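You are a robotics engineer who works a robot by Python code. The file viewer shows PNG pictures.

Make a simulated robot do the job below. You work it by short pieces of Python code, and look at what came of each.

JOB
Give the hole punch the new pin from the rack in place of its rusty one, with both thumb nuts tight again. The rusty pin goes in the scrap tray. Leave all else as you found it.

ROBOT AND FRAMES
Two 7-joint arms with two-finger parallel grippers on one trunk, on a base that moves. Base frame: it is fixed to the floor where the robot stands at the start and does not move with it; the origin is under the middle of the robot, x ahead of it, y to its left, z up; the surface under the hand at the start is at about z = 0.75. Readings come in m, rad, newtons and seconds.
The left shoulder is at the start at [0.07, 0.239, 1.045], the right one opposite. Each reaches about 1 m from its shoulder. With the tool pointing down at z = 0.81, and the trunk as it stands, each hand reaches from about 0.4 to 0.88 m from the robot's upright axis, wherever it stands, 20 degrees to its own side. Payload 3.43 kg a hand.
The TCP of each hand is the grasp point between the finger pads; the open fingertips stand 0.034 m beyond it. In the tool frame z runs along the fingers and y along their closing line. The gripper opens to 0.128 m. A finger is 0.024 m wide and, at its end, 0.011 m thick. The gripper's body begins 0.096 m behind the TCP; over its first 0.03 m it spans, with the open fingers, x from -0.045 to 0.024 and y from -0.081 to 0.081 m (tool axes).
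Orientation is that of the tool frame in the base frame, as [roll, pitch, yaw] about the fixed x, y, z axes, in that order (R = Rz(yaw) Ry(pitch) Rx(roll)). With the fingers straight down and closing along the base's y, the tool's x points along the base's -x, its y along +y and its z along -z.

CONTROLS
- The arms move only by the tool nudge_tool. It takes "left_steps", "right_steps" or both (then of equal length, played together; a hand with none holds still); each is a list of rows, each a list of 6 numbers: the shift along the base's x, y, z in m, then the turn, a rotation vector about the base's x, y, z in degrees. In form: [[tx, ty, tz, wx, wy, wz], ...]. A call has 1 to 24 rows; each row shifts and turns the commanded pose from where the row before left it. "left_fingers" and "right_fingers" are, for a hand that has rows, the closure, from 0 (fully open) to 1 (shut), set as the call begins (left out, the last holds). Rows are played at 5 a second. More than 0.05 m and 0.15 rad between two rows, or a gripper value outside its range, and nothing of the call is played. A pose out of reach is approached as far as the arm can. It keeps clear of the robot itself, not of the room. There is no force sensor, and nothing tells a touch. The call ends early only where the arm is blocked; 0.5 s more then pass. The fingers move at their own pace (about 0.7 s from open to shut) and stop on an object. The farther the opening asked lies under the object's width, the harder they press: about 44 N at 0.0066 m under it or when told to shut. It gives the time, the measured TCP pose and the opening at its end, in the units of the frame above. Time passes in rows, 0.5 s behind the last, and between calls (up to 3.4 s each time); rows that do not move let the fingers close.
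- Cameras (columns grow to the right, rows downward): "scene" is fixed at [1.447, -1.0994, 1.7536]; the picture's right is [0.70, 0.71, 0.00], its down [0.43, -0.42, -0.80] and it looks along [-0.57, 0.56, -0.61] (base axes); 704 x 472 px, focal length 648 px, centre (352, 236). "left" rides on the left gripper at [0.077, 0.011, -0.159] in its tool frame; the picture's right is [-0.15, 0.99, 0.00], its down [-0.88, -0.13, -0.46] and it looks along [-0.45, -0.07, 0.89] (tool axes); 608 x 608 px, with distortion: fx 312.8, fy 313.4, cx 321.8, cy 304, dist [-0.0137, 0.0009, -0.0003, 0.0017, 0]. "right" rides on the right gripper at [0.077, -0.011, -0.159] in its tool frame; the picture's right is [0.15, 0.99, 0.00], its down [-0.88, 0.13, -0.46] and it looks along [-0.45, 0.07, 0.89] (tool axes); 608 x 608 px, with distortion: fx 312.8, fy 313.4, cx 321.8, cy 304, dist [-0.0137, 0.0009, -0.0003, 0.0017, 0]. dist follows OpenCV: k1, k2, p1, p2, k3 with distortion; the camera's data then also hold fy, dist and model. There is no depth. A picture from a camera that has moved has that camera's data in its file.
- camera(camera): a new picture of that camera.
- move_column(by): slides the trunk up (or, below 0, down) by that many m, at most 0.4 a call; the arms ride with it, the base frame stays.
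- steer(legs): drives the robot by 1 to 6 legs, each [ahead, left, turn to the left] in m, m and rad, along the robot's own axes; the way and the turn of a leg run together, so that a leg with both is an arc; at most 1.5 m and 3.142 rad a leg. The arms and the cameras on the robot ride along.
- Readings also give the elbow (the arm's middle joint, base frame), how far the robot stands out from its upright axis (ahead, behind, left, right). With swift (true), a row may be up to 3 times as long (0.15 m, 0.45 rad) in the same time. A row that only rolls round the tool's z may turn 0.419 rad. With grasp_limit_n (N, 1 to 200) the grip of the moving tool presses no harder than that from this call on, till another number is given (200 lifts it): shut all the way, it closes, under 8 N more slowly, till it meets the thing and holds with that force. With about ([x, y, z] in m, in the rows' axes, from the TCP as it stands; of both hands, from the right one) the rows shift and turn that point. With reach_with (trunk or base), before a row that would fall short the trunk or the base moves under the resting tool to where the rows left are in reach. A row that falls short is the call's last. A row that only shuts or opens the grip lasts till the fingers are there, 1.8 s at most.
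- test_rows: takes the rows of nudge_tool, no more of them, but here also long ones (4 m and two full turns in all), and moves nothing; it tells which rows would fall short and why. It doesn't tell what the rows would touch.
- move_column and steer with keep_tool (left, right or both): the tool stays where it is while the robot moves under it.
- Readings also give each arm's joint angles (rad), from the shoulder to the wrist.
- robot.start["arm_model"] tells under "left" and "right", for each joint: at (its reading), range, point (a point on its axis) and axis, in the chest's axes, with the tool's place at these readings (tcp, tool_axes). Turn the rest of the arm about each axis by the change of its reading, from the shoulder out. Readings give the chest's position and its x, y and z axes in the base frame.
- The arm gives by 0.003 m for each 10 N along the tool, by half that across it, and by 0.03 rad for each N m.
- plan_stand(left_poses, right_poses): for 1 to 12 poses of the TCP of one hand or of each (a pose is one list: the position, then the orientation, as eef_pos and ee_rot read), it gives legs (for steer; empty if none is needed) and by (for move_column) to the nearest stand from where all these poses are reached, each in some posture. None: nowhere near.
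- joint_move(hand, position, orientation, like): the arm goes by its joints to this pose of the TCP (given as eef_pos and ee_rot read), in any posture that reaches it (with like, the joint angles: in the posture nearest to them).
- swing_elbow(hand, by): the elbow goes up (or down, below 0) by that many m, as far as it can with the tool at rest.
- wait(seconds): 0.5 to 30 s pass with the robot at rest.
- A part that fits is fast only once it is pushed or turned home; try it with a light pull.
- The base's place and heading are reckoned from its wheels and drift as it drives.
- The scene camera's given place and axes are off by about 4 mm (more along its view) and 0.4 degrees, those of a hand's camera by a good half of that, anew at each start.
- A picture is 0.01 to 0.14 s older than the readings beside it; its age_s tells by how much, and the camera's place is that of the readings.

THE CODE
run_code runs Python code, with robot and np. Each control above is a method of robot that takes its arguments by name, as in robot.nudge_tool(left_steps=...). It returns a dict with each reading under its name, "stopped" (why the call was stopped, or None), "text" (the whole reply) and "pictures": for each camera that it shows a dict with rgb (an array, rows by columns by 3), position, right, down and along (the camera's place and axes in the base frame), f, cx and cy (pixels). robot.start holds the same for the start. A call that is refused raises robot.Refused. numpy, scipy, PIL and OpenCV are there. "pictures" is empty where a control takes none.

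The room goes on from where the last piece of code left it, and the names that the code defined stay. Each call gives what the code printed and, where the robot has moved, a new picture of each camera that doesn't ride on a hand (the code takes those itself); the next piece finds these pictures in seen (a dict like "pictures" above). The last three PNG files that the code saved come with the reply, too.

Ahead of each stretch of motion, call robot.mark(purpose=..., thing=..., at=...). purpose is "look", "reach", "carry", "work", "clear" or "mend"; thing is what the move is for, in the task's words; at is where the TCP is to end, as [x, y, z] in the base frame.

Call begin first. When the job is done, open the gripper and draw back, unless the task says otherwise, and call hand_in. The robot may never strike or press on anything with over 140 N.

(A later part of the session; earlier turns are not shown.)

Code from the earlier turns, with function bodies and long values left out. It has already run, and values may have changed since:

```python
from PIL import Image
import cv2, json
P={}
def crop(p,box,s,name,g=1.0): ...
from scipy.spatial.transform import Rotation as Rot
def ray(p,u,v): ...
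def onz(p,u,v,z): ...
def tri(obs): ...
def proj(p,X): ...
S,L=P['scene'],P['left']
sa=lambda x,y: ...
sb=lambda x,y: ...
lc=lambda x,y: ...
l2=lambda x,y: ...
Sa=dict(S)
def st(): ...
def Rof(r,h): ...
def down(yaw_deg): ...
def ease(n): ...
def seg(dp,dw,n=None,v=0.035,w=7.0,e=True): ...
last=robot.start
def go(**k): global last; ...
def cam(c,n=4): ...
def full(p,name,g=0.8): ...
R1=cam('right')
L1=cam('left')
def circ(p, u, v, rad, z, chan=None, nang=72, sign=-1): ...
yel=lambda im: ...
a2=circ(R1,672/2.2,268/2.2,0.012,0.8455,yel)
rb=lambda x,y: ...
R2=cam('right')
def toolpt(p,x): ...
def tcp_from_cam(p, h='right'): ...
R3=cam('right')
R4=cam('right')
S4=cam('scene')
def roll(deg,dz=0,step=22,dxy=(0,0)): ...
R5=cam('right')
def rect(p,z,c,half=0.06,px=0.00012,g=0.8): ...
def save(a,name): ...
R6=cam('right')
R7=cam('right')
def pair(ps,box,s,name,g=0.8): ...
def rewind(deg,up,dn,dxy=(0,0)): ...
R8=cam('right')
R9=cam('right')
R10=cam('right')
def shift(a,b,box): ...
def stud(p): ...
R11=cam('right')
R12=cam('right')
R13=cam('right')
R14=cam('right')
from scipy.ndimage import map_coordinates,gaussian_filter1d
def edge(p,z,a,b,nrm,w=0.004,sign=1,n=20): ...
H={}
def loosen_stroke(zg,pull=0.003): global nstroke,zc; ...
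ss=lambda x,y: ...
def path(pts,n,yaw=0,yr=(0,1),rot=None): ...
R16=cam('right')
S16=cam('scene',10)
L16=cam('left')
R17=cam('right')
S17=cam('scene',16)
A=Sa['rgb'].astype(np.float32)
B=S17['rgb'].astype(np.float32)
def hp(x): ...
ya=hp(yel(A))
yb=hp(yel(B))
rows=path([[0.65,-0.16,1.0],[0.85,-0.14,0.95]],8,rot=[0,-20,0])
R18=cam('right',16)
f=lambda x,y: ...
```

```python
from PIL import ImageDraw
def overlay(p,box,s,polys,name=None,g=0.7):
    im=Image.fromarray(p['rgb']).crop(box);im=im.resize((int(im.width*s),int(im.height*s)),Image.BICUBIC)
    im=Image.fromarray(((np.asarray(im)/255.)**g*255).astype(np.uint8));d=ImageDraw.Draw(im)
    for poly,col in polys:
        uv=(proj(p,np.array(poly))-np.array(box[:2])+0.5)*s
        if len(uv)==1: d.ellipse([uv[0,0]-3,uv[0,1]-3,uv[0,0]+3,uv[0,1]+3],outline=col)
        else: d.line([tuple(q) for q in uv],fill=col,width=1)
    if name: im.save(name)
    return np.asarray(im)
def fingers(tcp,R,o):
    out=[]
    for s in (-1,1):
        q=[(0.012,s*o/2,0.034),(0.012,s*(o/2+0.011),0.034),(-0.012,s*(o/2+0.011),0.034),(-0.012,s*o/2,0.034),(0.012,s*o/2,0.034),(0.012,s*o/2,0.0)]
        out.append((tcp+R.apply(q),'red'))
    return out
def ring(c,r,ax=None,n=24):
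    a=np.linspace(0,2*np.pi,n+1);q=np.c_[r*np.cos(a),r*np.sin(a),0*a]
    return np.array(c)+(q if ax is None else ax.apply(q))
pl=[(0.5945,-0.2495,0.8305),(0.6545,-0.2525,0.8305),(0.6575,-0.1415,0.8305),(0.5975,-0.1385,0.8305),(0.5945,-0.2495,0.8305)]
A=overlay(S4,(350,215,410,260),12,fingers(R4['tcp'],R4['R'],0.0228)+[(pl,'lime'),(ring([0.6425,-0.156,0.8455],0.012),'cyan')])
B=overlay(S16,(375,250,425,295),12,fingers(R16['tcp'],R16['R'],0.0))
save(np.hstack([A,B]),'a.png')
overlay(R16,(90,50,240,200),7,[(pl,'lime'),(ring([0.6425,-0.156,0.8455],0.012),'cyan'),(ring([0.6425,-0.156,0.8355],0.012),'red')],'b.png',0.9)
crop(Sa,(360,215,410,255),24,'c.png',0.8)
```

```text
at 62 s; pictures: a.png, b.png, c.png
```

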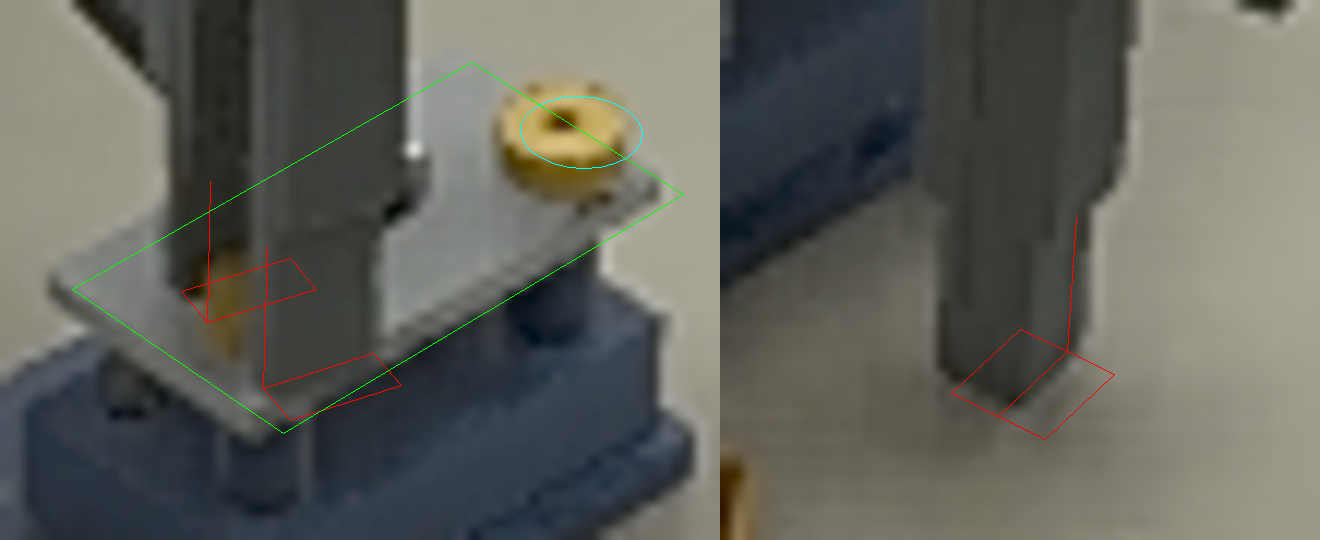

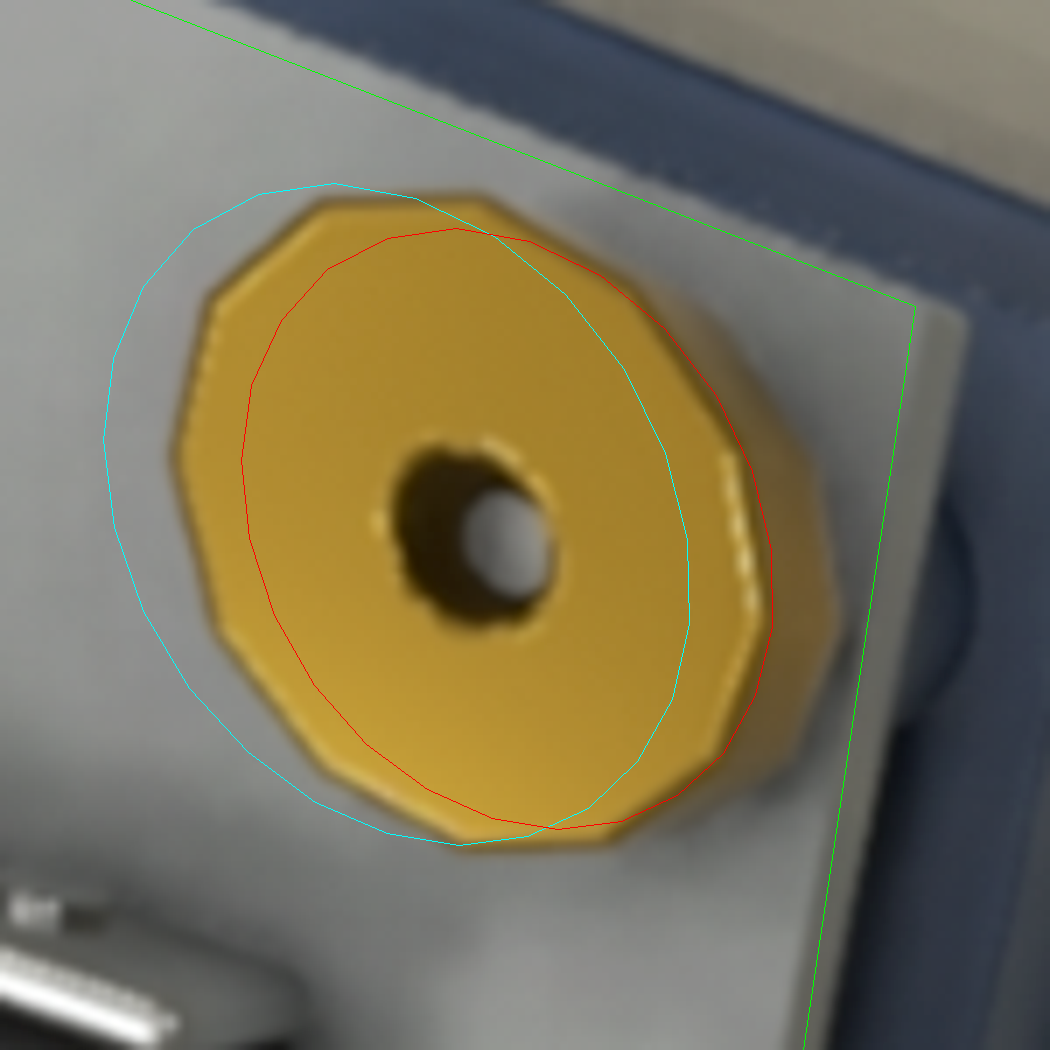

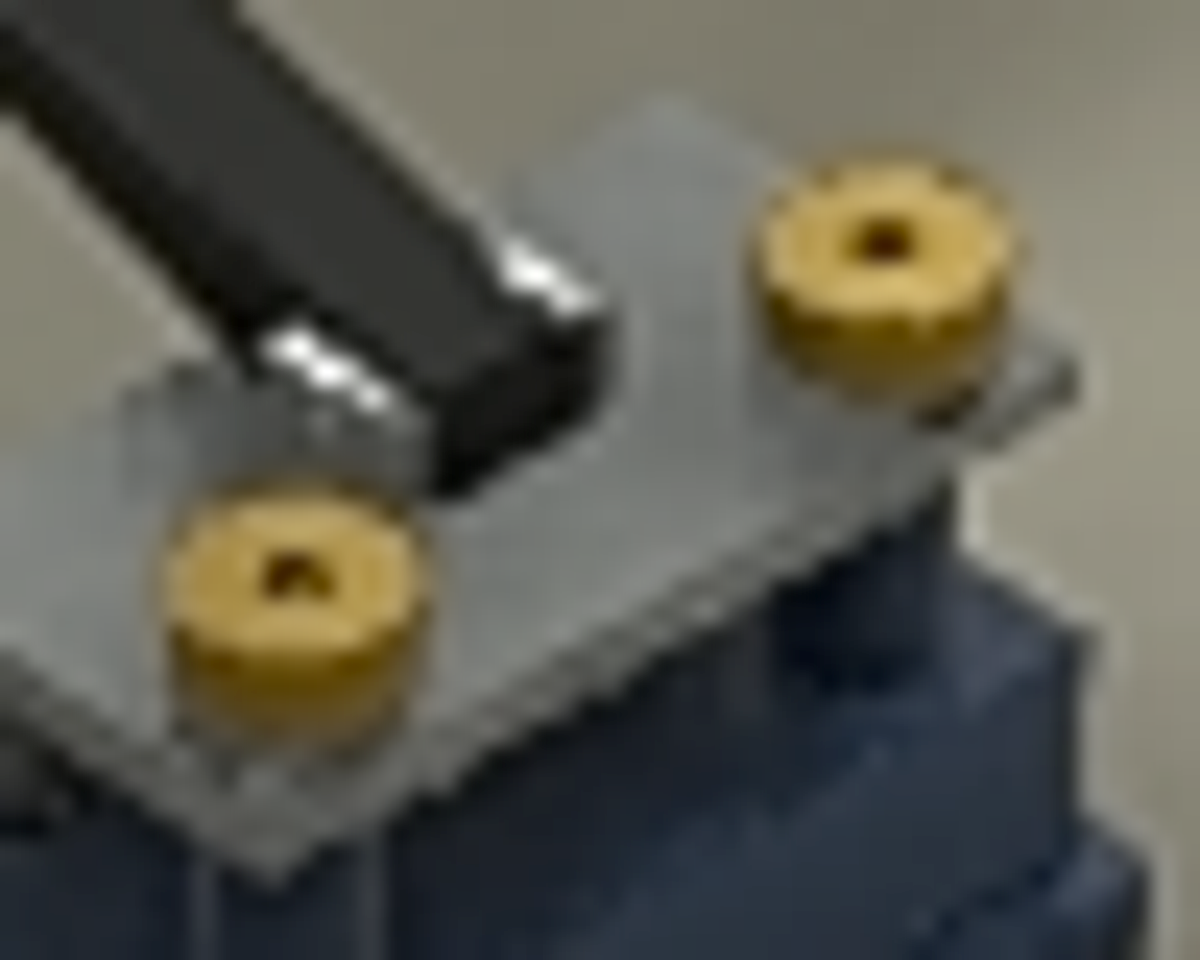

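```python
def sheet(items,half=12,s=10,name='a.png',cols=6,g=0.8):
    tiles=[]
    for p,u,v,lab in items:
        u0,v0=int(round(u))-half,int(round(v))-half
        im=Image.fromarray(p['rgb']).crop((u0,v0,u0+2*half,v0+2*half)).resize((2*half*s,2*half*s),Image.BICUBIC)
        im=Image.fromarray(((np.asarray(im)/255.)**g*255).astype(np.uint8));d=ImageDraw.Draw(im)
        x,y=(u-u0)*s,(v-v0)*s
        d.line([x-8,y,x+8,y],fill='red');d.line([x,y-8,x,y+8],fill='red');d.text((2,2),lab,fill='red')
        tiles.append(np.asarray(im))
    while len(tiles)%cols: tiles.append(np.zeros_like(tiles[0]))
    save(np.vstack([np.hstack(tiles[i:i+cols]) for i in range(0,len(tiles),cols)]),name)
def dark(p,u,v,r=4):
    g=p['rgb'].astype(float).mean(2)
    for i in range(3):
        u0,v0=int(u)-r,int(v)-r;w=g[v0:v0+2*r+1,u0:u0+2*r+1];w=np.clip(np.median(w)-w-5,0,None)
        yy,xx=np.mgrid[v0:v0+2*r+1,u0:u0+2*r+1];u,v=(w*xx).sum()/w.sum()+.5,(w*yy).sum()/w.sum()+.5
    return u,v
PIC=dict(S=Sa,L=L,L1=L1,L16=L16,R1=R1,R2=R2,R3=R3,R4=R4,R5=R5,R16=R16,R17=R17,R18=R18)
OBS=[]
def ob(pt,pic,u,v,sg=0.4): OBS.append((pt,pic,float(u),float(v),sg))
for pic,a,b in [('S',(455,235.2),(465.4,228.8)),('L',(313,298.5),(343,295.5)),('L1',(141,237),(176.4,233)),('L16',(141,237.5),(176.4,234)),('R17',(200.5,142.5),(163.8,136))]:
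    ob('h1',pic,*dark(PIC[pic],*a),0.25);ob('h2',pic,*dark(PIC[pic],*b),0.25)
for pic,u,v in [('R1',336,220),('R2',316.5,264),('R3',320.5,280),('R4',321,280),('R5',321,280)]:
    ob('nR',pic,*(circ(PIC[pic],u,v,0.012,0.8435,yel)[2]+0.5),0.3)
ob('nR','S',360+295/24,215+577/24);ob('nL','S',360+885/24,215+243/24)
ob('nR','L',40+385/6,160+765/6,0.6);ob('nL','L',40+812/6,160+720/6,0.6)
ob('nL','R1',*(a2[2]+0.5),0.3);ob('nL','R2',265+506/8,220+1062/8,0.5);ob('nL','R16',90+473/7,50+533/7,0.5);ob('nL','R17',270+316/7,185+373/7,0.4)
ob('nL','R3',245+528/6,220+938/6,0.6)
ob('pNL','S',330+695/12,190+348/12,0.7);ob('pNL','L',40+860/6,160+430/6,0.7);ob('pNL','R1',170+462/6,80+260/6,0.5);ob('pNL','R16',77/2,35/2,1);ob('pNL','R17',270+172/7,185+610/7,0.5)
ob('pFL','R1',170+868/6,80+92/6,0.7);ob('pFL','R16',90+935/7,50+305/7,1);ob('pFL','R17',270+230/7,185+240/7,0.7)
ob('wR','R1',520+143/5,1058/5,0.7);ob('wR','R2',128/2.2,367/2.2,0.7);ob('wR','R17',1137/2.2,45/2.2,1);ob('wR','R18',300+1405/8,170+895/8,0.7);ob('wR','S',410+38/5,250+462/5,0.7)
ob('wL','R18',266/2.3,513/2.3,0.7);ob('wL','L1',617/2.2,747/2.2,0.7);ob('wL','S',410+648/5,250+25/5,0.7)
ob('pinH','L1',300+432/18,225+577/18,0.3);ob('pinH','S',490+487/18,185+362/18,0.5);ob('pinH','R18',15/2.3,761/2.3,0.6)
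sheet([(PIC[o[1]],o[2],o[3],o[0]+' '+o[1]) for o in OBS],half=10,s=8,cols=8)
```

```text
at 62 s; pictures: a.png
```

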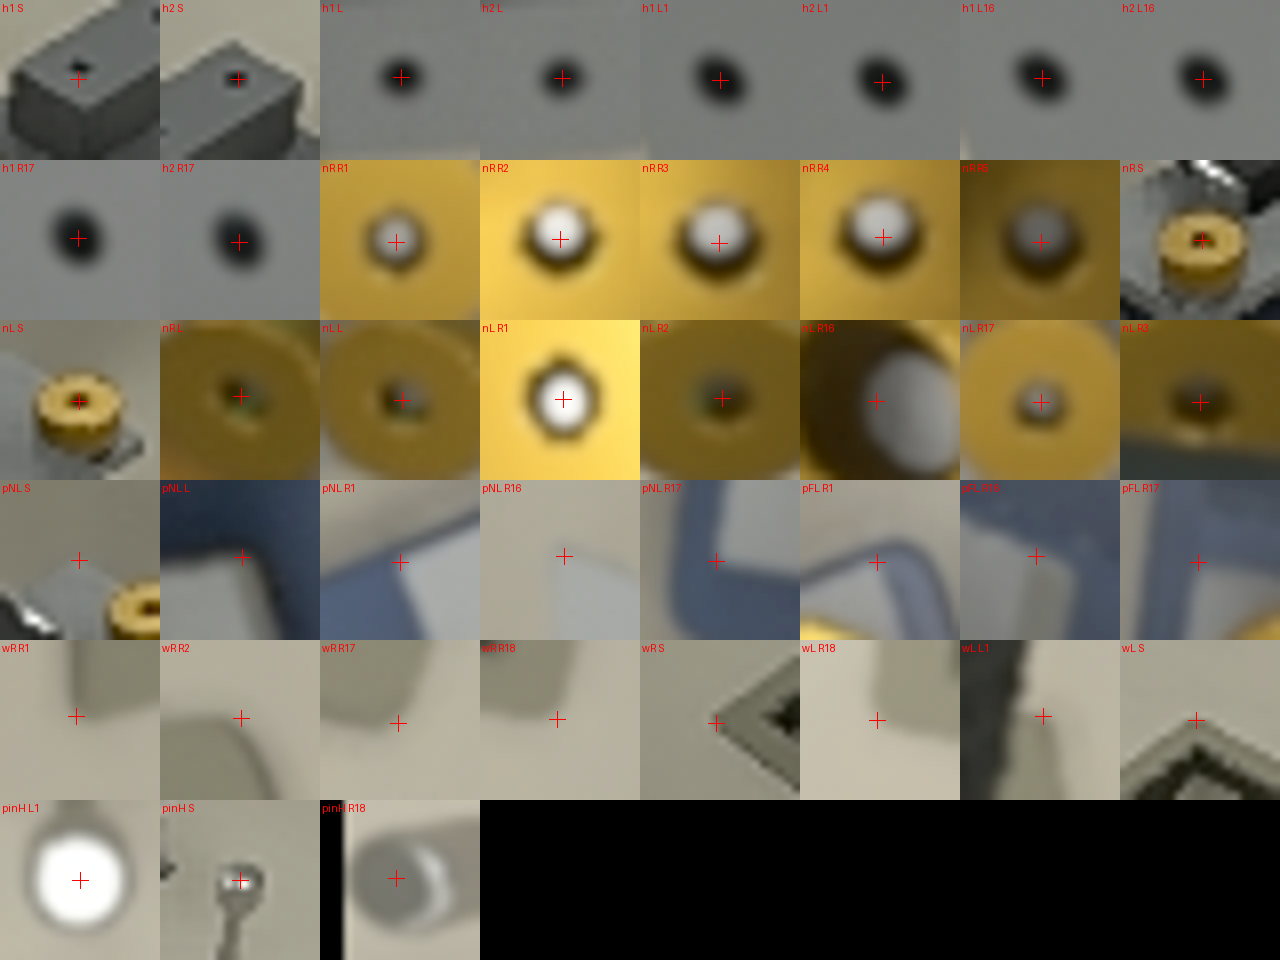

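```python
from scipy.optimize import least_squares
OBS=[o for o in OBS if not (o[0]=='h1' and o[1]=='S') and not (o[0]=='pNL' and o[1]=='R16')]
ob('h1','S',430+300/12,170+783/12,0.3);ob('pNL','R16',77/2-1.6,35/2-0.5,1)
def camof(n): return {'S':'scene','L':'left','R':'right'}[n[0]]
def adj(p,m,e=None):
    # m: mount error in the camera's own axes (3 shift, 3 turn); e: per-picture error in base axes
    C=np.array([p['right'],p['down'],p['along']],float).T
    U,_,V=np.linalg.svd(C);C=U@V
    pos=np.array(p['position'])+C@m[:3];C=C@Rot.from_rotvec(m[3:]).as_matrix()
    if e is not None: pos=pos+e[:3];C=Rot.from_rotvec(e[3:]).as_matrix()@C
    q=dict(p);q['position']=pos;q['right'],q['down'],q['along']=C.T
    return q
def BA(extra=None):
    global MOUNT,PTS,PE
    pts=sorted({o[0] for o in OBS});pics=sorted({o[1] for o in OBS if o[1][0]!='S'});cams=['scene','left','right']
    x0=np.r_[np.zeros(18+6*len(pics)),np.concatenate([tri([(PIC[o[1]],o[2],o[3]) for o in OBS if o[0]==k])[0] for k in pts])]
    def un(x):
        return {c:x[6*i:6*i+6] for i,c in enumerate(cams)},{c:x[18+6*i:24+6*i] for i,c in enumerate(pics)},{k:x[18+6*len(pics)+3*i:][:3] for i,k in enumerate(pts)}
    def res(x):
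        M,E,X=un(x);Q={n:adj(PIC[n],M[camof(n)],E.get(n)) for n in {o[1] for o in OBS}}
        r=[(proj(Q[o[1]],X[o[0]])[0]-o[2:4])/o[4] for o in OBS]
        r+=[M['scene']/[.003,.003,.005,.005,.005,.005],M['left']/([.0015]*3+[.003]*3),M['right']/([.0015]*3+[.003]*3)]
        r+=[E[n]/([.0005]*3+[.002]*3) for n in pics]
        if extra: r+=extra(M,E,X)
        return np.concatenate(r)
    s=least_squares(res,x0,x_scale=0.001,loss='soft_l1')
    MOUNT,PE,PTS=un(s.x);cov=np.linalg.inv(s.jac.T@s.jac);sd=un(np.sqrt(np.diag(cov)))
    print('cost',s.cost,len(s.fun))
    for c in cams: print(c,MOUNT[c],sd[0][c])
    for k in pts: print(k,PTS[k],sd[2][k])
    print([(o[0],o[1],s.fun[2*i:2*i+2].round(1)) for i,o in enumerate(OBS) if np.abs(s.fun[2*i:2*i+2]).max()>1.8])
BA()
for n in ['R3','R16']:
    p=PIC[n];q=adj(p,MOUNT['right'],PE[n]);t=tcp_from_cam(p)+PE[n][:3];R=Rot.from_rotvec(PE[n][3:])*p['R'];o=p['open']/2
    print(n,proj(q,t+R.apply([(0.012,-o,0.034),(0.012,o,0.034)])))
print('seen',np.array([[245+300/6,220+218/6],[245+645/6,220+268/6]]),(645/2,520/2))
```

```text
cost 15.558989365696942 170
scene [ 0.0003  0.0006  0.0018 -0.0007  0.002  -0.0017] [0.0027 0.0028 0.0044 0.0021 0.0018 0.0037]
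left [ 0.0011  0.0009  0.0036 -0.0012  0.002   0.0006] [0.0014 0.0013 0.0021 0.0029 0.0032 0.0025]
right [ 0.001   0.0003 -0.004   0.002  -0.0002 -0.0061] [0.0005 0.001  0.0021 0.0025 0.0018 0.003 ]
h1 [ 0.7162 -0.0176  0.7812] [0.0007 0.0007 0.0026]
h2 [0.7181 0.0224 0.7811] [0.0008 0.0008 0.0026]
nL [ 0.6427 -0.1542  0.8432] [0.0004 0.0004 0.0023]
nR [ 0.6391 -0.2343  0.8439] [0.0003 0.0004 0.0023]
pFL [ 0.6565 -0.1391  0.8278] [0.0008 0.0006 0.0034]
pNL [ 0.5967 -0.1357  0.8279] [0.0007 0.0005 0.0024]
pinH [0.7622 0.1789 0.8012] [0.0011 0.0013 0.0029]
wL [0.8885 0.0998 0.7524] [0.0013 0.0014 0.0031]
wR [ 0.869  -0.3346  0.7504] [0.0009 0.0009 0.0028]
[]
R3 [[295.6923 254.8735]
 [349.289  262.8155]]
R16 [[322.6898 260.2793]
 [322.8399 260.301 ]]
seen [[295.     256.3333]
 [352.5    264.6667]] (322.5, 260.0)
at 62 s; pictures: none, as the robot has not moved
```

```python
def fix(p,c): return adj(p,MOUNT[c])
Sx=fix(S17,'scene');R0=fix(P['right'],'right')
crop(S17,(190,220,420,472),5,'a.png',0.45)
crop(P['right'],(150,0,608,260),3,'b.png',0.45)
print('desk corner',onz(R0,385/2,248/2,0.75),onz(R0,607,215,0.75),onz(Sx,207.5,254.5,0.75),onz(Sx,500,111,0.75))
for z in (0.15,0.25,0.3): print('base front',onz(R0,830/2,290/2,z),onz(R0,1030/2,318/2,z))
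for tilt in (0,8,15):
    Rr=Rot.from_rotvec([0,-np.radians(tilt),0])*down(180)
    print(tilt,robot.plan_stand(right_poses=[[0.926,-0.216,0.687]+list(Rr.as_euler('xyz')),[0.90,-0.216,0.85]+list(Rr.as_euler('xyz'))])['text'])
```

```text
desk corner [ 0.3144 -0.4781  0.75  ] [ 0.3323 -0.0493  0.75  ] [ 0.3158 -0.4798  0.75  ] [0.3616 0.6836 0.75  ]
base front [ 0.2756 -0.1113  0.15  ] [0.2662 0.1674 0.15  ]
base front [ 0.2797 -0.1374  0.25  ] [0.2713 0.1114 0.25  ]
base front [ 0.2817 -0.1504  0.3   ] [0.2739 0.0835 0.3   ]
0 legs: [[0.3, 0.3, 0.0], [0.0, 0.0, 0.262]]
by: 0.0
8 legs: [[0.15, 0.15, 0.0], [0.0, 0.0, 0.524]]
by: 0.0
15 legs: [[0.075, 0.0, 0.0], [0.0, 0.0, 0.524]]
by: -0.1
at 62 s; pictures: scene, a.png, b.png
```

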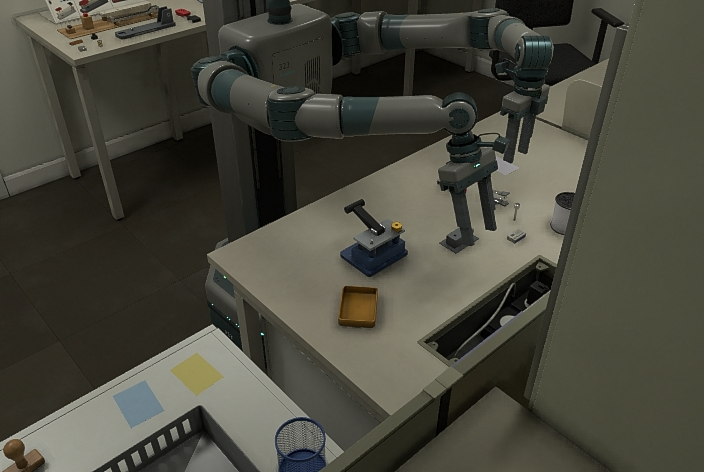

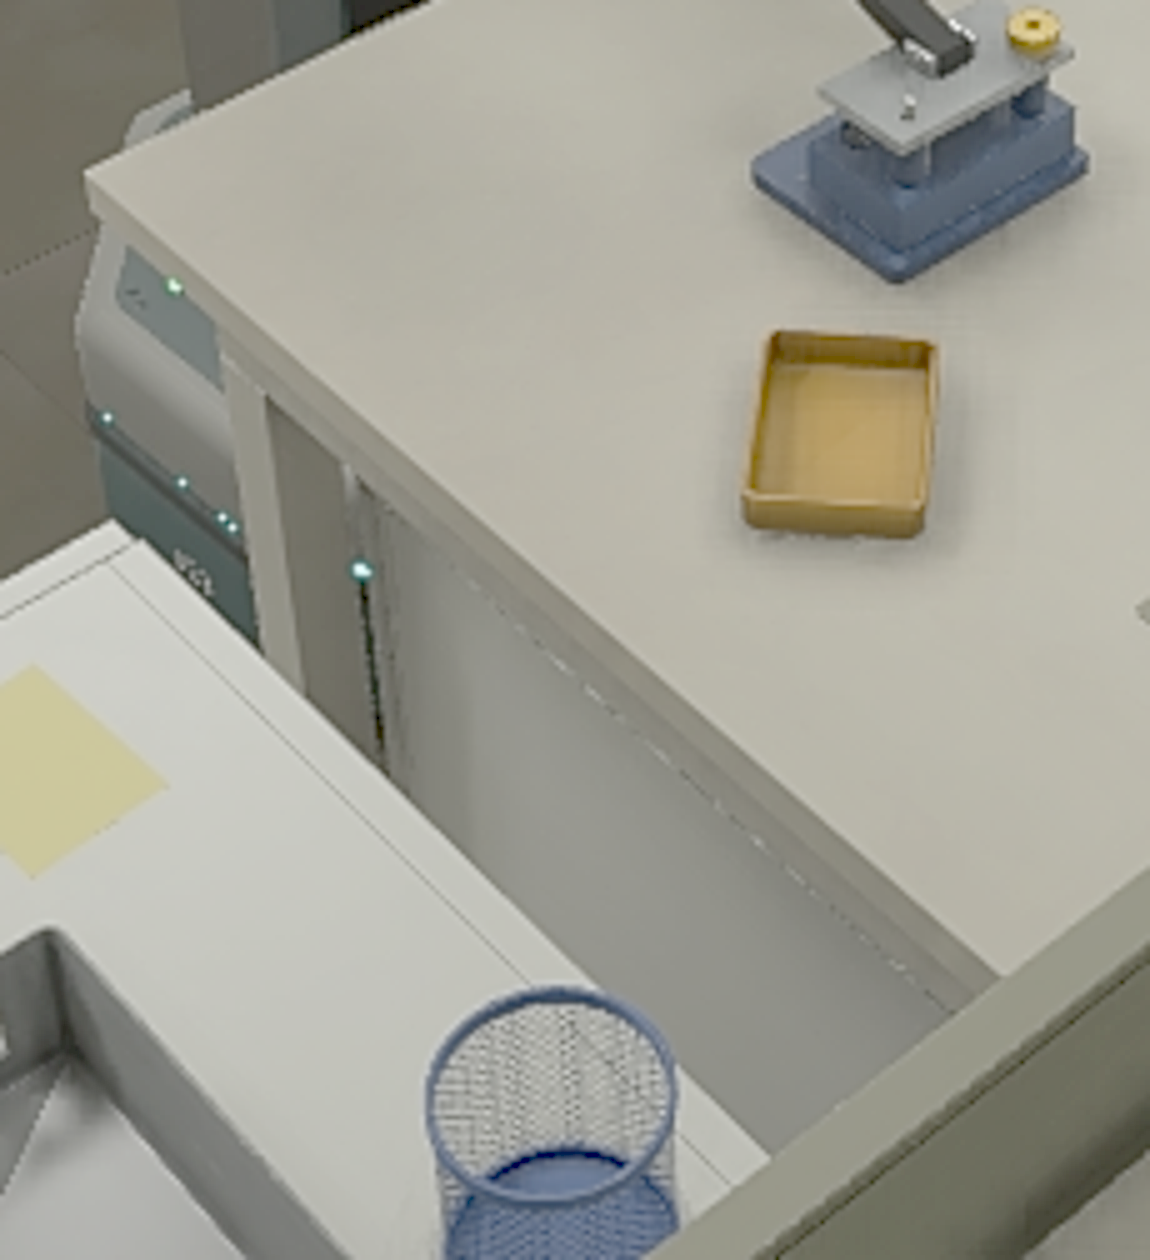

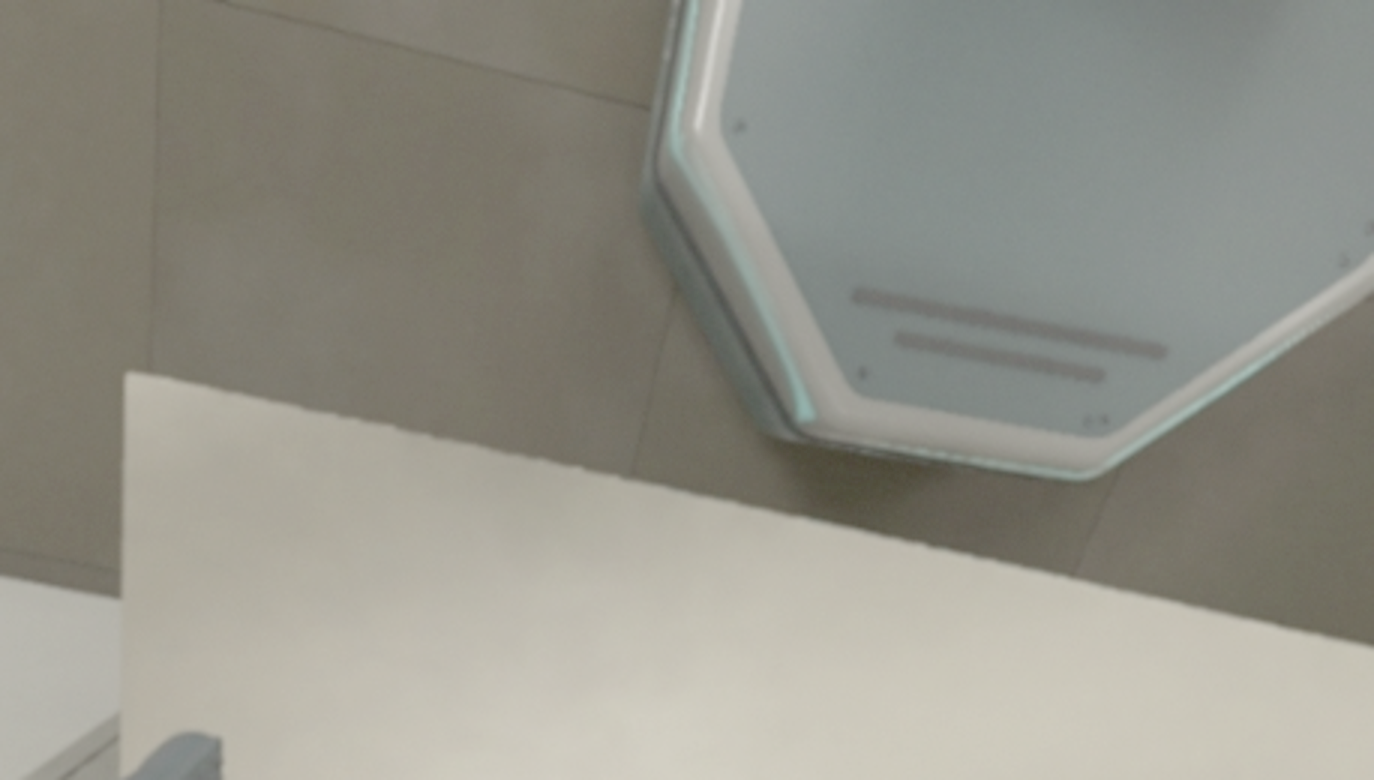

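```python
def ony(p,u,v,y):
    o,d=ray(p,u,v); return o+d*(y-o[1])/d[1]
for y in (-0.45,-0.42,-0.39): print('pedestal front',ony(Sx,190+372/5,220+640/5,y),ony(Sx,190+352/5,220+480/5,y),'leg',ony(Sx,190+265/5,220+400/5,y))
def toolcam(p,h='right'):
    # the camera expressed in the tool frame (nominal place + found mount error)
    s=1 if h=='right' else -1
    q=dict(p);Ri=p['R'].inv()
    q['position']=np.array([0.077,-0.011*s,-0.159])
    ref=AX[h]
    q['right'],q['down'],q['along']=ref
    return adj(q,MOUNT[h])
def meanax(ps):
    Cs=Rot.from_matrix([p['R'].inv().as_matrix()@np.array([p['right'],p['down'],p['along']]).T for p in ps]).mean().as_matrix()
    return Cs.T
AX={'right':meanax([R1,R2,R3,R4,R5,R6,R8,R9,R10,R11,R12,R13,R14,R16,R17,R18]),'left':meanax([L1,L16])}
print(AX)
def circ2(p,c,rad,chan=yel,nang=120,sign=-1,skip=None):
    img=p['rgb'].astype(np.float32);g=chan(img);c=np.array(c,float)
    for it in range(3):
        A=np.linspace(0,2*np.pi,nang,endpoint=False);rs=[]
        for a in A:
            rr=np.linspace(rad*0.75,rad*1.25,81);d=np.array([np.cos(a),np.sin(a),0])
            uv=proj(p,c+rr[:,None]*d)-0.5
            pr=gaussian_filter1d(map_coordinates(g,[uv[:,1],uv[:,0]],order=3,prefilter=False),2)
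            rs.append(rr[(sign*np.gradient(pr)).argmax()])
        rs=np.array(rs);M=np.c_[np.ones(nang),np.cos(A),np.sin(A),np.cos(12*A),np.sin(12*A)];m=np.ones(nang,bool)
        for j in range(4):
            s=np.linalg.lstsq(M[m],rs[m],rcond=None)[0];e=np.abs(M@s-rs);m=e<max(np.percentile(e,80),1.5e-4)
        c[:2]+=s[1:3];rad=s[0]
    ph=np.degrees(np.arctan2(s[4],s[3]))/12   # angle of a vertex
    flat=(ph+15+15)%30-15
    return c,round(rad,5),round(flat,1),round(np.hypot(s[3],s[4]),5)
for nm,p in [('R3',R3),('R4',R4),('R5',R5),('R7',R7),('R8',R8),('R9',R9),('R10',R10),('R11',R11),('R12',R12),('R13',R13),('R14',R14),('5a',H[5][0]),('5b',H[5][1])]:
    print(nm,p['open'],circ2(toolcam(p),[0,0,0.024],0.012))
```

```text
pedestal front [ 0.4721 -0.45    0.5152] [ 0.4707 -0.45    0.6281] leg [ 0.4013 -0.45    0.6355]
pedestal front [ 0.427 -0.42   0.458] [ 0.4255 -0.42    0.5761] leg [ 0.3529 -0.42    0.5838]
pedestal front [ 0.3819 -0.39    0.4008] [ 0.3804 -0.39    0.5241] leg [ 0.3045 -0.39    0.5322]
{'right': array([[ 0.146 ,  0.9893,  0.0001],
       [-0.8804,  0.1299, -0.4561],
       [-0.4512,  0.0665,  0.8899]]), 'left': array([[-0.1473,  0.9891,  0.0008],
       [-0.88  , -0.1307, -0.4566],
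       [-0.4515, -0.0679,  0.8897]])}
R3 0.0357 (array([0.0012, 0.0004, 0.024 ]), np.float64(0.01227), np.float64(-5.0), np.float64(0.00011))
R4 0.0228 (array([0.0012, 0.0008, 0.024 ]), np.float64(0.01234), np.float64(-6.2), np.float64(0.00013))
R5 0.0228 (array([0.0012, 0.0008, 0.024 ]), np.float64(0.01239), np.float64(-11.5), np.float64(0.0001))
R7 0.023 (array([0.0011, 0.0007, 0.024 ]), np.float64(0.01225), np.float64(-7.1), np.float64(0.00013))
R8 0.0294 (array([ 0.001 , -0.0001,  0.024 ]), np.float64(0.01217), np.float64(-3.7), np.float64(0.00013))
R9 0.0244 (array([0.0005, 0.0006, 0.024 ]), np.float64(0.01225), np.float64(-2.0), np.float64(0.00013))
R10 0.0234 (array([0.0009, 0.0005, 0.024 ]), np.float64(0.01219), np.float64(9.0), np.float64(0.00014))
R11 0.0244 (array([0.0006, 0.0007, 0.024 ]), np.float64(0.01236), np.float64(8.9), np.float64(8e-05))
R12 0.0246 (array([0.0006, 0.0006, 0.024 ]), np.float64(0.01226), np.float64(12.3), np.float64(0.00012))
R13 0.0252 (array([0.0003, 0.0008, 0.024 ]), np.float64(0.01239), np.float64(-12.5), np.float64(6e-05))
R14 0.0252 (array([0.0003, 0.0006, 0.024 ]), np.float64(0.0123), np.float64(-14.4), np.float64(0.00011))
5a 0.0244 (array([0.0006, 0.0007, 0.024 ]), np.float64(0.01223), np.float64(-9.2), np.float64(7e-05))
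5b 0.0244 (array([0.0006, 0.0005, 0.024 ]), np.float64(0.01216), np.float64(-11.2), np.float64(0.00012))
at 62 s; pictures: none, as the robot has not moved
```

```python
Rn=Rof(last,'right');cn=np.array(last['right_eef_pos'])
def tilt(yaw,deg,about=(0,-1,0)): return Rot.from_rotvec(np.radians(deg)*np.array(about,float))*down(yaw)
# go by way of an upright pose, turning anticlockwise to yaw 180
for dx in (0.05,0.07,0.09):
  for tl in (8,14):
    r1=(down(-2)*Rn.inv()).as_rotvec(degrees=True)
    rows=[list(np.r_[np.array([0.70,-0.216,0.9])-cn,r1]),[0,0,0,0,0,91],[0,0,0,0,0,88],[0.2-dx,0,-0.06,0,-tl,0],[0.018,0,-0.153,0,0,0]]
    print(dx,tl,robot.test_rows(right_steps=rows)['text'][:260])
Q18=fix(R18,'right');Q1=fix(R1,'right');Q2=fix(R2,'right');QL=fix(L16,'left')
# cable: intersect the ray through each R18 point with the surface of rays of the scene picture's curve
sc=np.array([(228,530),(245,490),(290,450),(350,405),(400,360),(440,305),(475,240),(505,180),(520,170)])/5+[410,250]
from scipy.interpolate import interp1d
def curve(c,n=300):
    d=np.r_[0,np.cumsum(np.linalg.norm(np.diff(c,axis=0),axis=1))];return interp1d(d,c,axis=0,kind='quadratic')(np.linspace(0,d[-1],n))
lc_=np.array([(150,740),(127,760),(122,778),(135,795),(170,802),(220,792),(280,768),(340,735),(400,707)])/2
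for nm,pp,cv in [('S',Sx,curve(sc)),('L',QL,curve(lc_))]:
  for q in [(1045,430),(980,365),(880,310),(750,277),(600,268),(400,285),(200,310)]:
    o,d=ray(Q18,300+q[0]/8,170+q[1]/8);zs=np.linspace(0.67,0.77,201);X=o+d*((zs-o[2])/d[2])[:,None]
    uv=proj(pp,X);e=np.linalg.norm(uv[:,None]-cv[None],axis=2).min(1);print(nm,X[e.argmin()],round(e.min(),1))
```

```text
0.05 8 right hand would fall short: row 5 (row 5: the arm is stretched; short by 0.034 m and 0.0 rad; the last pose is in reach with the trunk moved by -0.1 m; with reach_with the robot looks for a place from which the rows are in reach)
0.05 14 every row is in reach
0.07 8 every row is in reach
0.07 14 every row is in reach
0.09 8 every row is in reach
0.09 14 every row is in reach
S [ 0.9335 -0.2726  0.7375] 0.1
S [ 0.9395 -0.2565  0.7505] 0.1
S [ 0.9442 -0.2383  0.757 ] 0.1
S [ 0.946  -0.2179  0.7595] 0.1
S [ 0.945  -0.1963  0.7575] 0.1
S [ 0.9401 -0.1681  0.7525] 0.1
S [ 0.9336 -0.1394  0.7495] 0.1
L [ 0.9336 -0.2727  0.737 ] 0.0
L [ 0.9388 -0.2553  0.754 ] 0.1
L [ 0.9431 -0.2366  0.7625] 0.2
L [ 0.9447 -0.2164  0.7655] 0.0
L [ 0.9429 -0.1945  0.7675] 0.1
L [ 0.9369 -0.1664  0.769 ] 0.2
L [ 0.93   -0.1388  0.7695] 0.1
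at 62 s; pictures: scene
```

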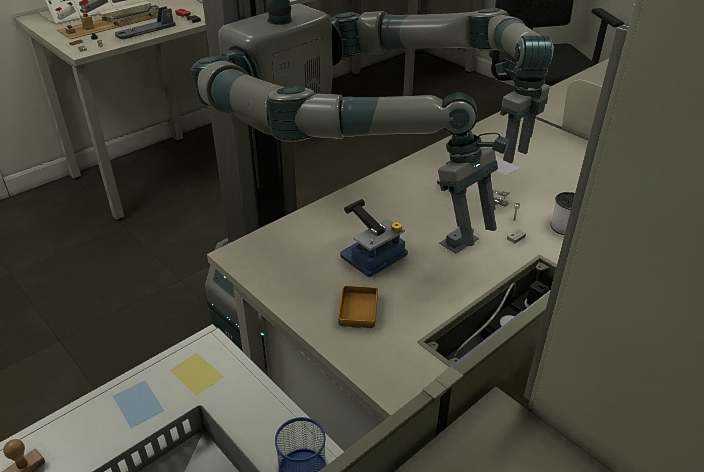

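```python
robot.mark(purpose='mend',thing='dropped thumb nut',at=[0.85,-0.14,0.95])
last=robot.steer(legs=[[0.07,0,0]],keep_tool='both')
print(last['text'])
R19=cam('right',8);L19=cam('left')
crop(R19,(0,0,608,420),2.3,'a.png',0.55)
for n,a,b in [('L',L16,L19)]:
    for u,v in [(141,237.5),(176.4,234)]:
        print(onz(fix(a,'left'),*dark(a,u,v),0.7811),onz(fix(b,'left'),*dark(b,u,v,6),0.7811))
```

```text
time: 63.9
left_eef_pos: [0.7271, 0.1816, 0.9622]
left_ee_rot: [3.137, -0.002, -3.141]
left_opening: 0.0518
left_joint angles: [1.766, 0.548, -1.477, 1.501, 1.721, -1.777, 0.977]
left_elbow: [0.5123, 0.4347, 1.1276]
right_eef_pos: [0.8467, -0.1366, 0.9519]
right_ee_rot: [-3.134, -0.351, -0.033]
right_opening: 0.0642
right_joint angles: [1.822, 0.419, -1.665, 1.34, -1.635, 1.419, 0.962]
right_elbow: [0.5291, -0.3825, 1.1494]
trunk travel left (down, up): [-0.531, 0.409]
robot x, y, heading: [0.0654, 0.0036, -0.001]
stands out: [0.813, 0.299, 0.512, 0.461]
chest position: [0.0716, 0.0006, 1.0504]
chest axes: [[1.0, -0.0001, -0.0046], [0.0001, 1.0, -0.0002], [0.0046, 0.0002, 1.0]]
[ 0.7159 -0.0183  0.7811] [ 0.7148 -0.0158  0.7811]
[0.7178 0.0219 0.7811] [0.7165 0.024  0.7811]
at 64 s; pictures: scene, a.png
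```

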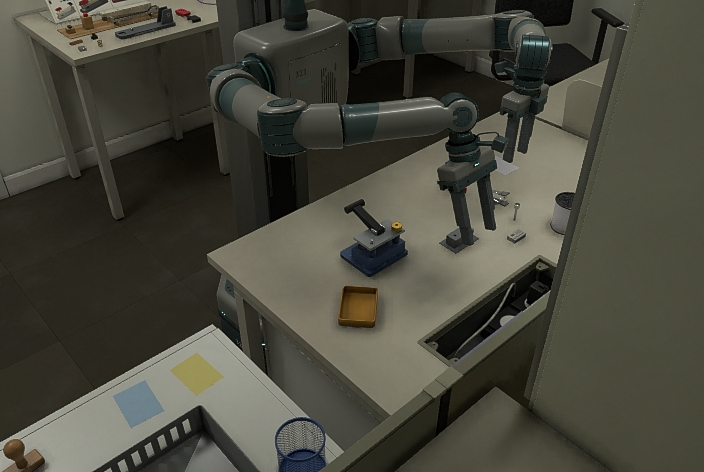

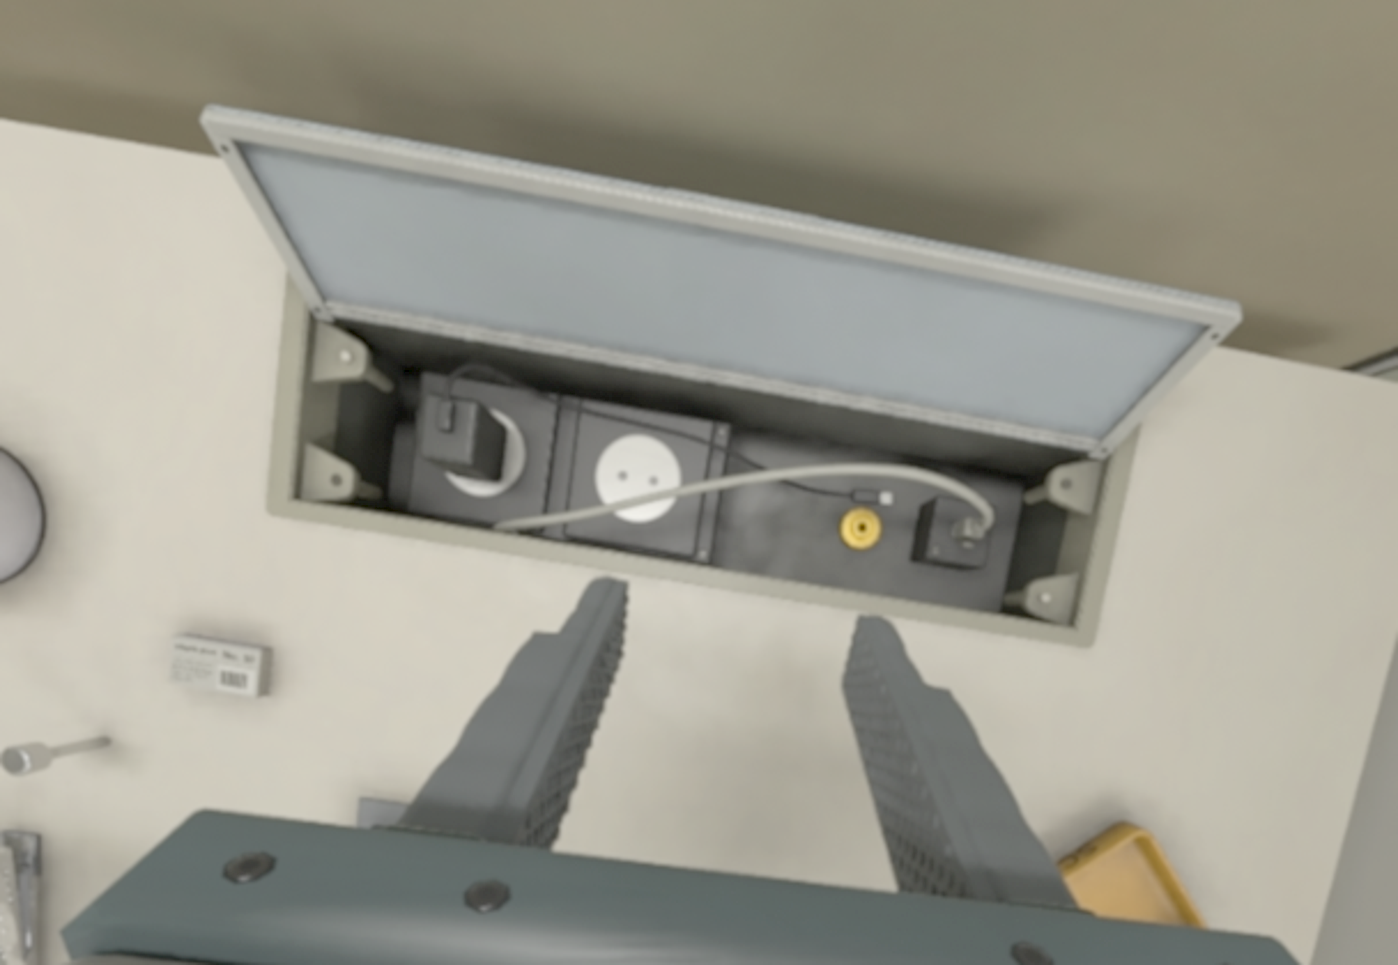

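```python
print('desk far edge',onz(fix(R19,'right'),1340/2.3,368/2.3,0.75),onz(fix(R19,'right'),5,120/2.3,0.75))
def pose(h):
    p=cam(h,1)
    return (p['tcp']+tcp_from_cam(p,h))/2,p['R']
def moveto(h,pts,R=None,n=None,yr=(0,1),pre=[],post=[],test=False,**k):
    c,R0=pose(h)
    c=c+np.sum([q[:3] for q in pre],0) if pre else c
    rv=np.zeros(3) if R is None else (R*R0.inv()).as_rotvec(degrees=True)
    pts=np.vstack([c,np.atleast_2d(pts)])
    if n is None: n=int(max(2,np.ceil(np.linalg.norm(np.diff(pts,axis=0),axis=1).sum()/0.025),np.ceil(np.linalg.norm(rv)/8.3/(yr[1]-yr[0]))))
    rows=pre+path(pts,n,rot=rv,yr=yr)+post
    if test: print(robot.test_rows(**{h+'_steps':rows})['text']);return rows
    return go(**{h+'_steps':rows},**k)
robot.mark(purpose='mend',thing='dropped thumb nut',at=[0.893,-0.175,0.89])
moveto('right',[0.893,-0.175,0.89],down(88))
R20=cam('right',12);crop(R20,(0,0,608,420),2.3,'a.png',0.55)
```

```text
desk far edge [ 1.0274 -0.444   0.75  ] [1.0564 0.2279 0.75  ]
t 67.7 stopped None
right [ 0.8935 -0.1759  0.8914] [-3.14   0.004  1.534] 0.0642 [ 1.693  0.136 -1.632  0.504 -1.477  1.653 -1.168]
at 68 s; pictures: scene, a.png
```

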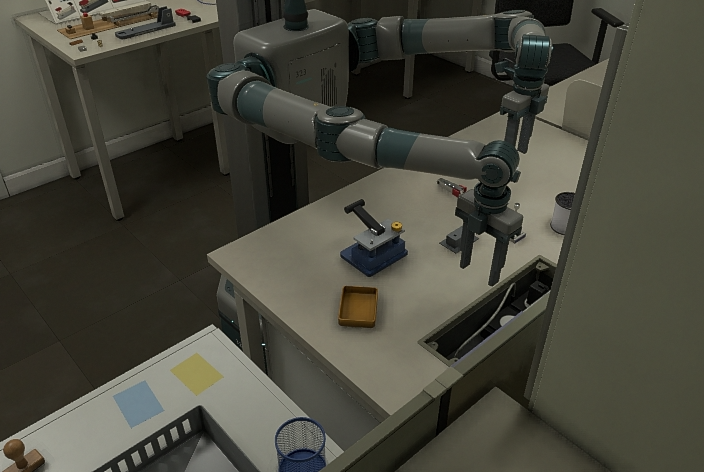

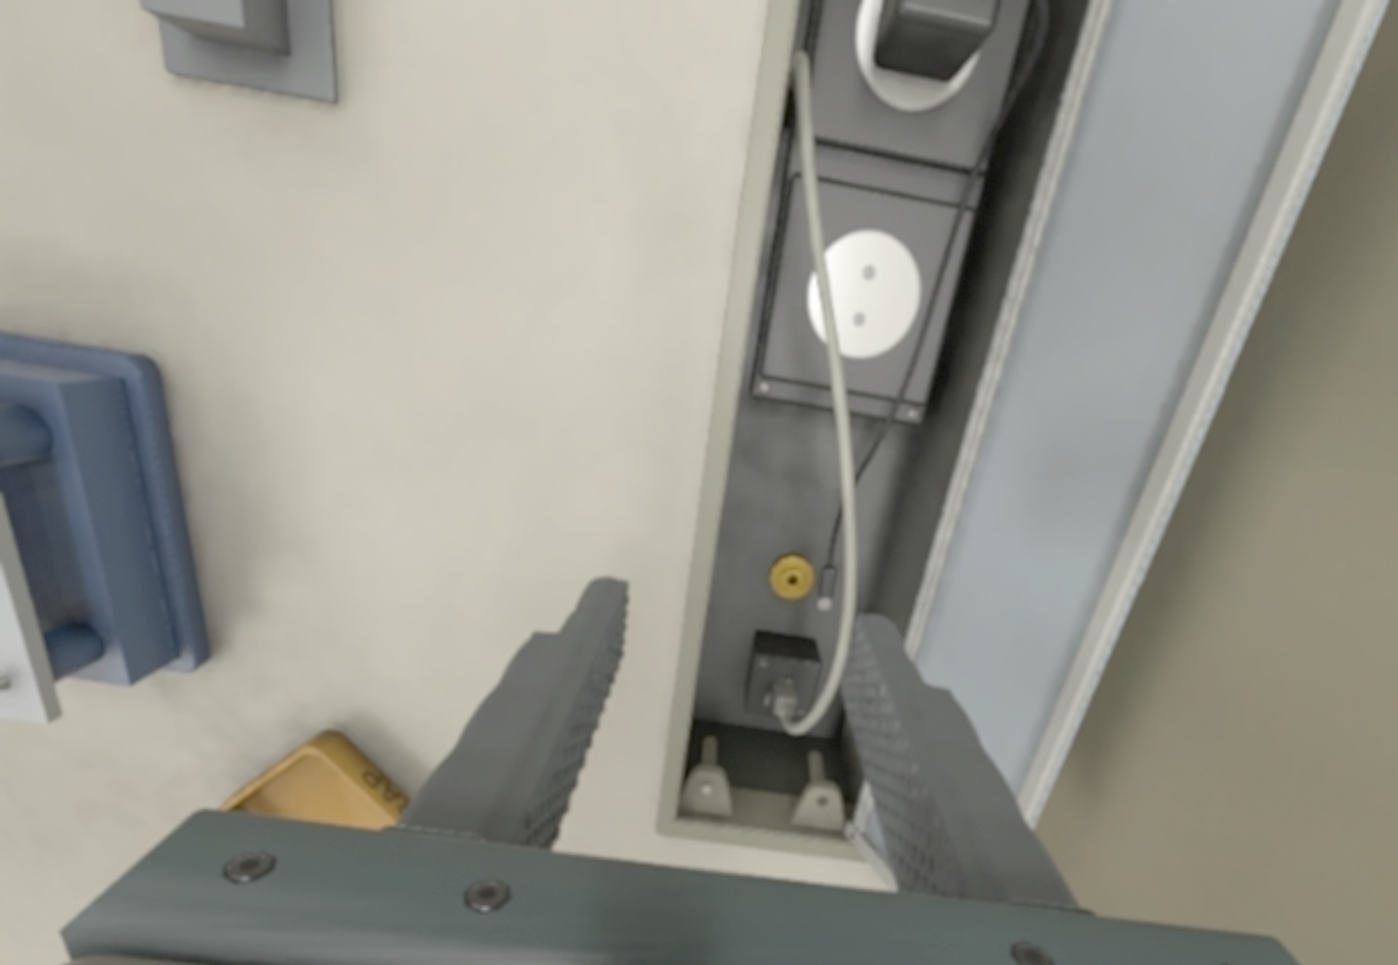

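```python
R19=R19;Q19=fix(R19,'right');Q20=fix(R20,'right')
crop(R20,(290,225,400,370),7,'a.png',0.6);crop(R19,(345,185,480,285),8,'b.png',0.6)
h19=dark(R19,862/2.3,528/2.3,3);h20=dark(R20,792/2.3,580/2.3,3);print(h19,h20)
print('bore',tri([(Q19,*h19),(Q20,*h20)]))
for z in (0.655,0.66,0.665,0.67):
    print(z,circ2(Q19,onz(Q19,*h19,z),0.012)[:2],circ2(Q20,onz(Q20,*h20,z),0.012)[:2])
def bright(p,u,v,r=3):
    q=dict(p);q['rgb']=255-p['rgb'];return dark(q,u,v,r)
for nm,a,b in [('usb',(886,497),(824,603)),('screwN',(1045,597),(706,790)),('sock screw',(703,553),(764,386)),('sock screw2',(721,432),(912,413)),('box screw',(936,551),(763,663))]:
    print(nm,tri([(Q19,*bright(R19,a[0]/2.3,a[1]/2.3)),(Q20,*bright(R20,b[0]/2.3,b[1]/2.3))]))
```

```text
(np.float64(375.0407114624506), np.float64(229.5403162055336)) (np.float64(344.7851153039833), np.float64(252.76275331935707))
bore (array([ 0.9298, -0.225 ,  0.6406]), [0.0001, 0.0001])
0.655 (array([ 0.9269, -0.2211,  0.655 ]), np.float64(0.01242)) (array([ 0.9278, -0.2188,  0.655 ]), np.float64(0.01234))
0.66 (array([ 0.9263, -0.2202,  0.66  ]), np.float64(0.01231)) (array([ 0.9273, -0.2173,  0.66  ]), np.float64(0.01219))
0.665 (array([ 0.9256, -0.2192,  0.665 ]), np.float64(0.01217)) (array([ 0.9268, -0.2158,  0.665 ]), np.float64(0.01203))
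0.67 (array([ 0.9249, -0.2182,  0.67  ]), np.float64(0.01205)) (array([ 0.9262, -0.2142,  0.67  ]), np.float64(0.01188))
usb (array([ 0.9529, -0.2411,  0.6287]), [0.0002, 0.0002])
screwN (array([ 0.8913, -0.3105,  0.7421]), [0.0002, 0.0002])
sock screw (array([ 0.899 , -0.1208,  0.6521]), [0.0, 0.0])
sock screw2 (array([ 0.9761, -0.1246,  0.6537]), [0.0006, 0.0006])
box screw (array([ 0.9173, -0.2688,  0.667 ]), [0.0, 0.0])
at 68 s; pictures: a.png, b.png
```

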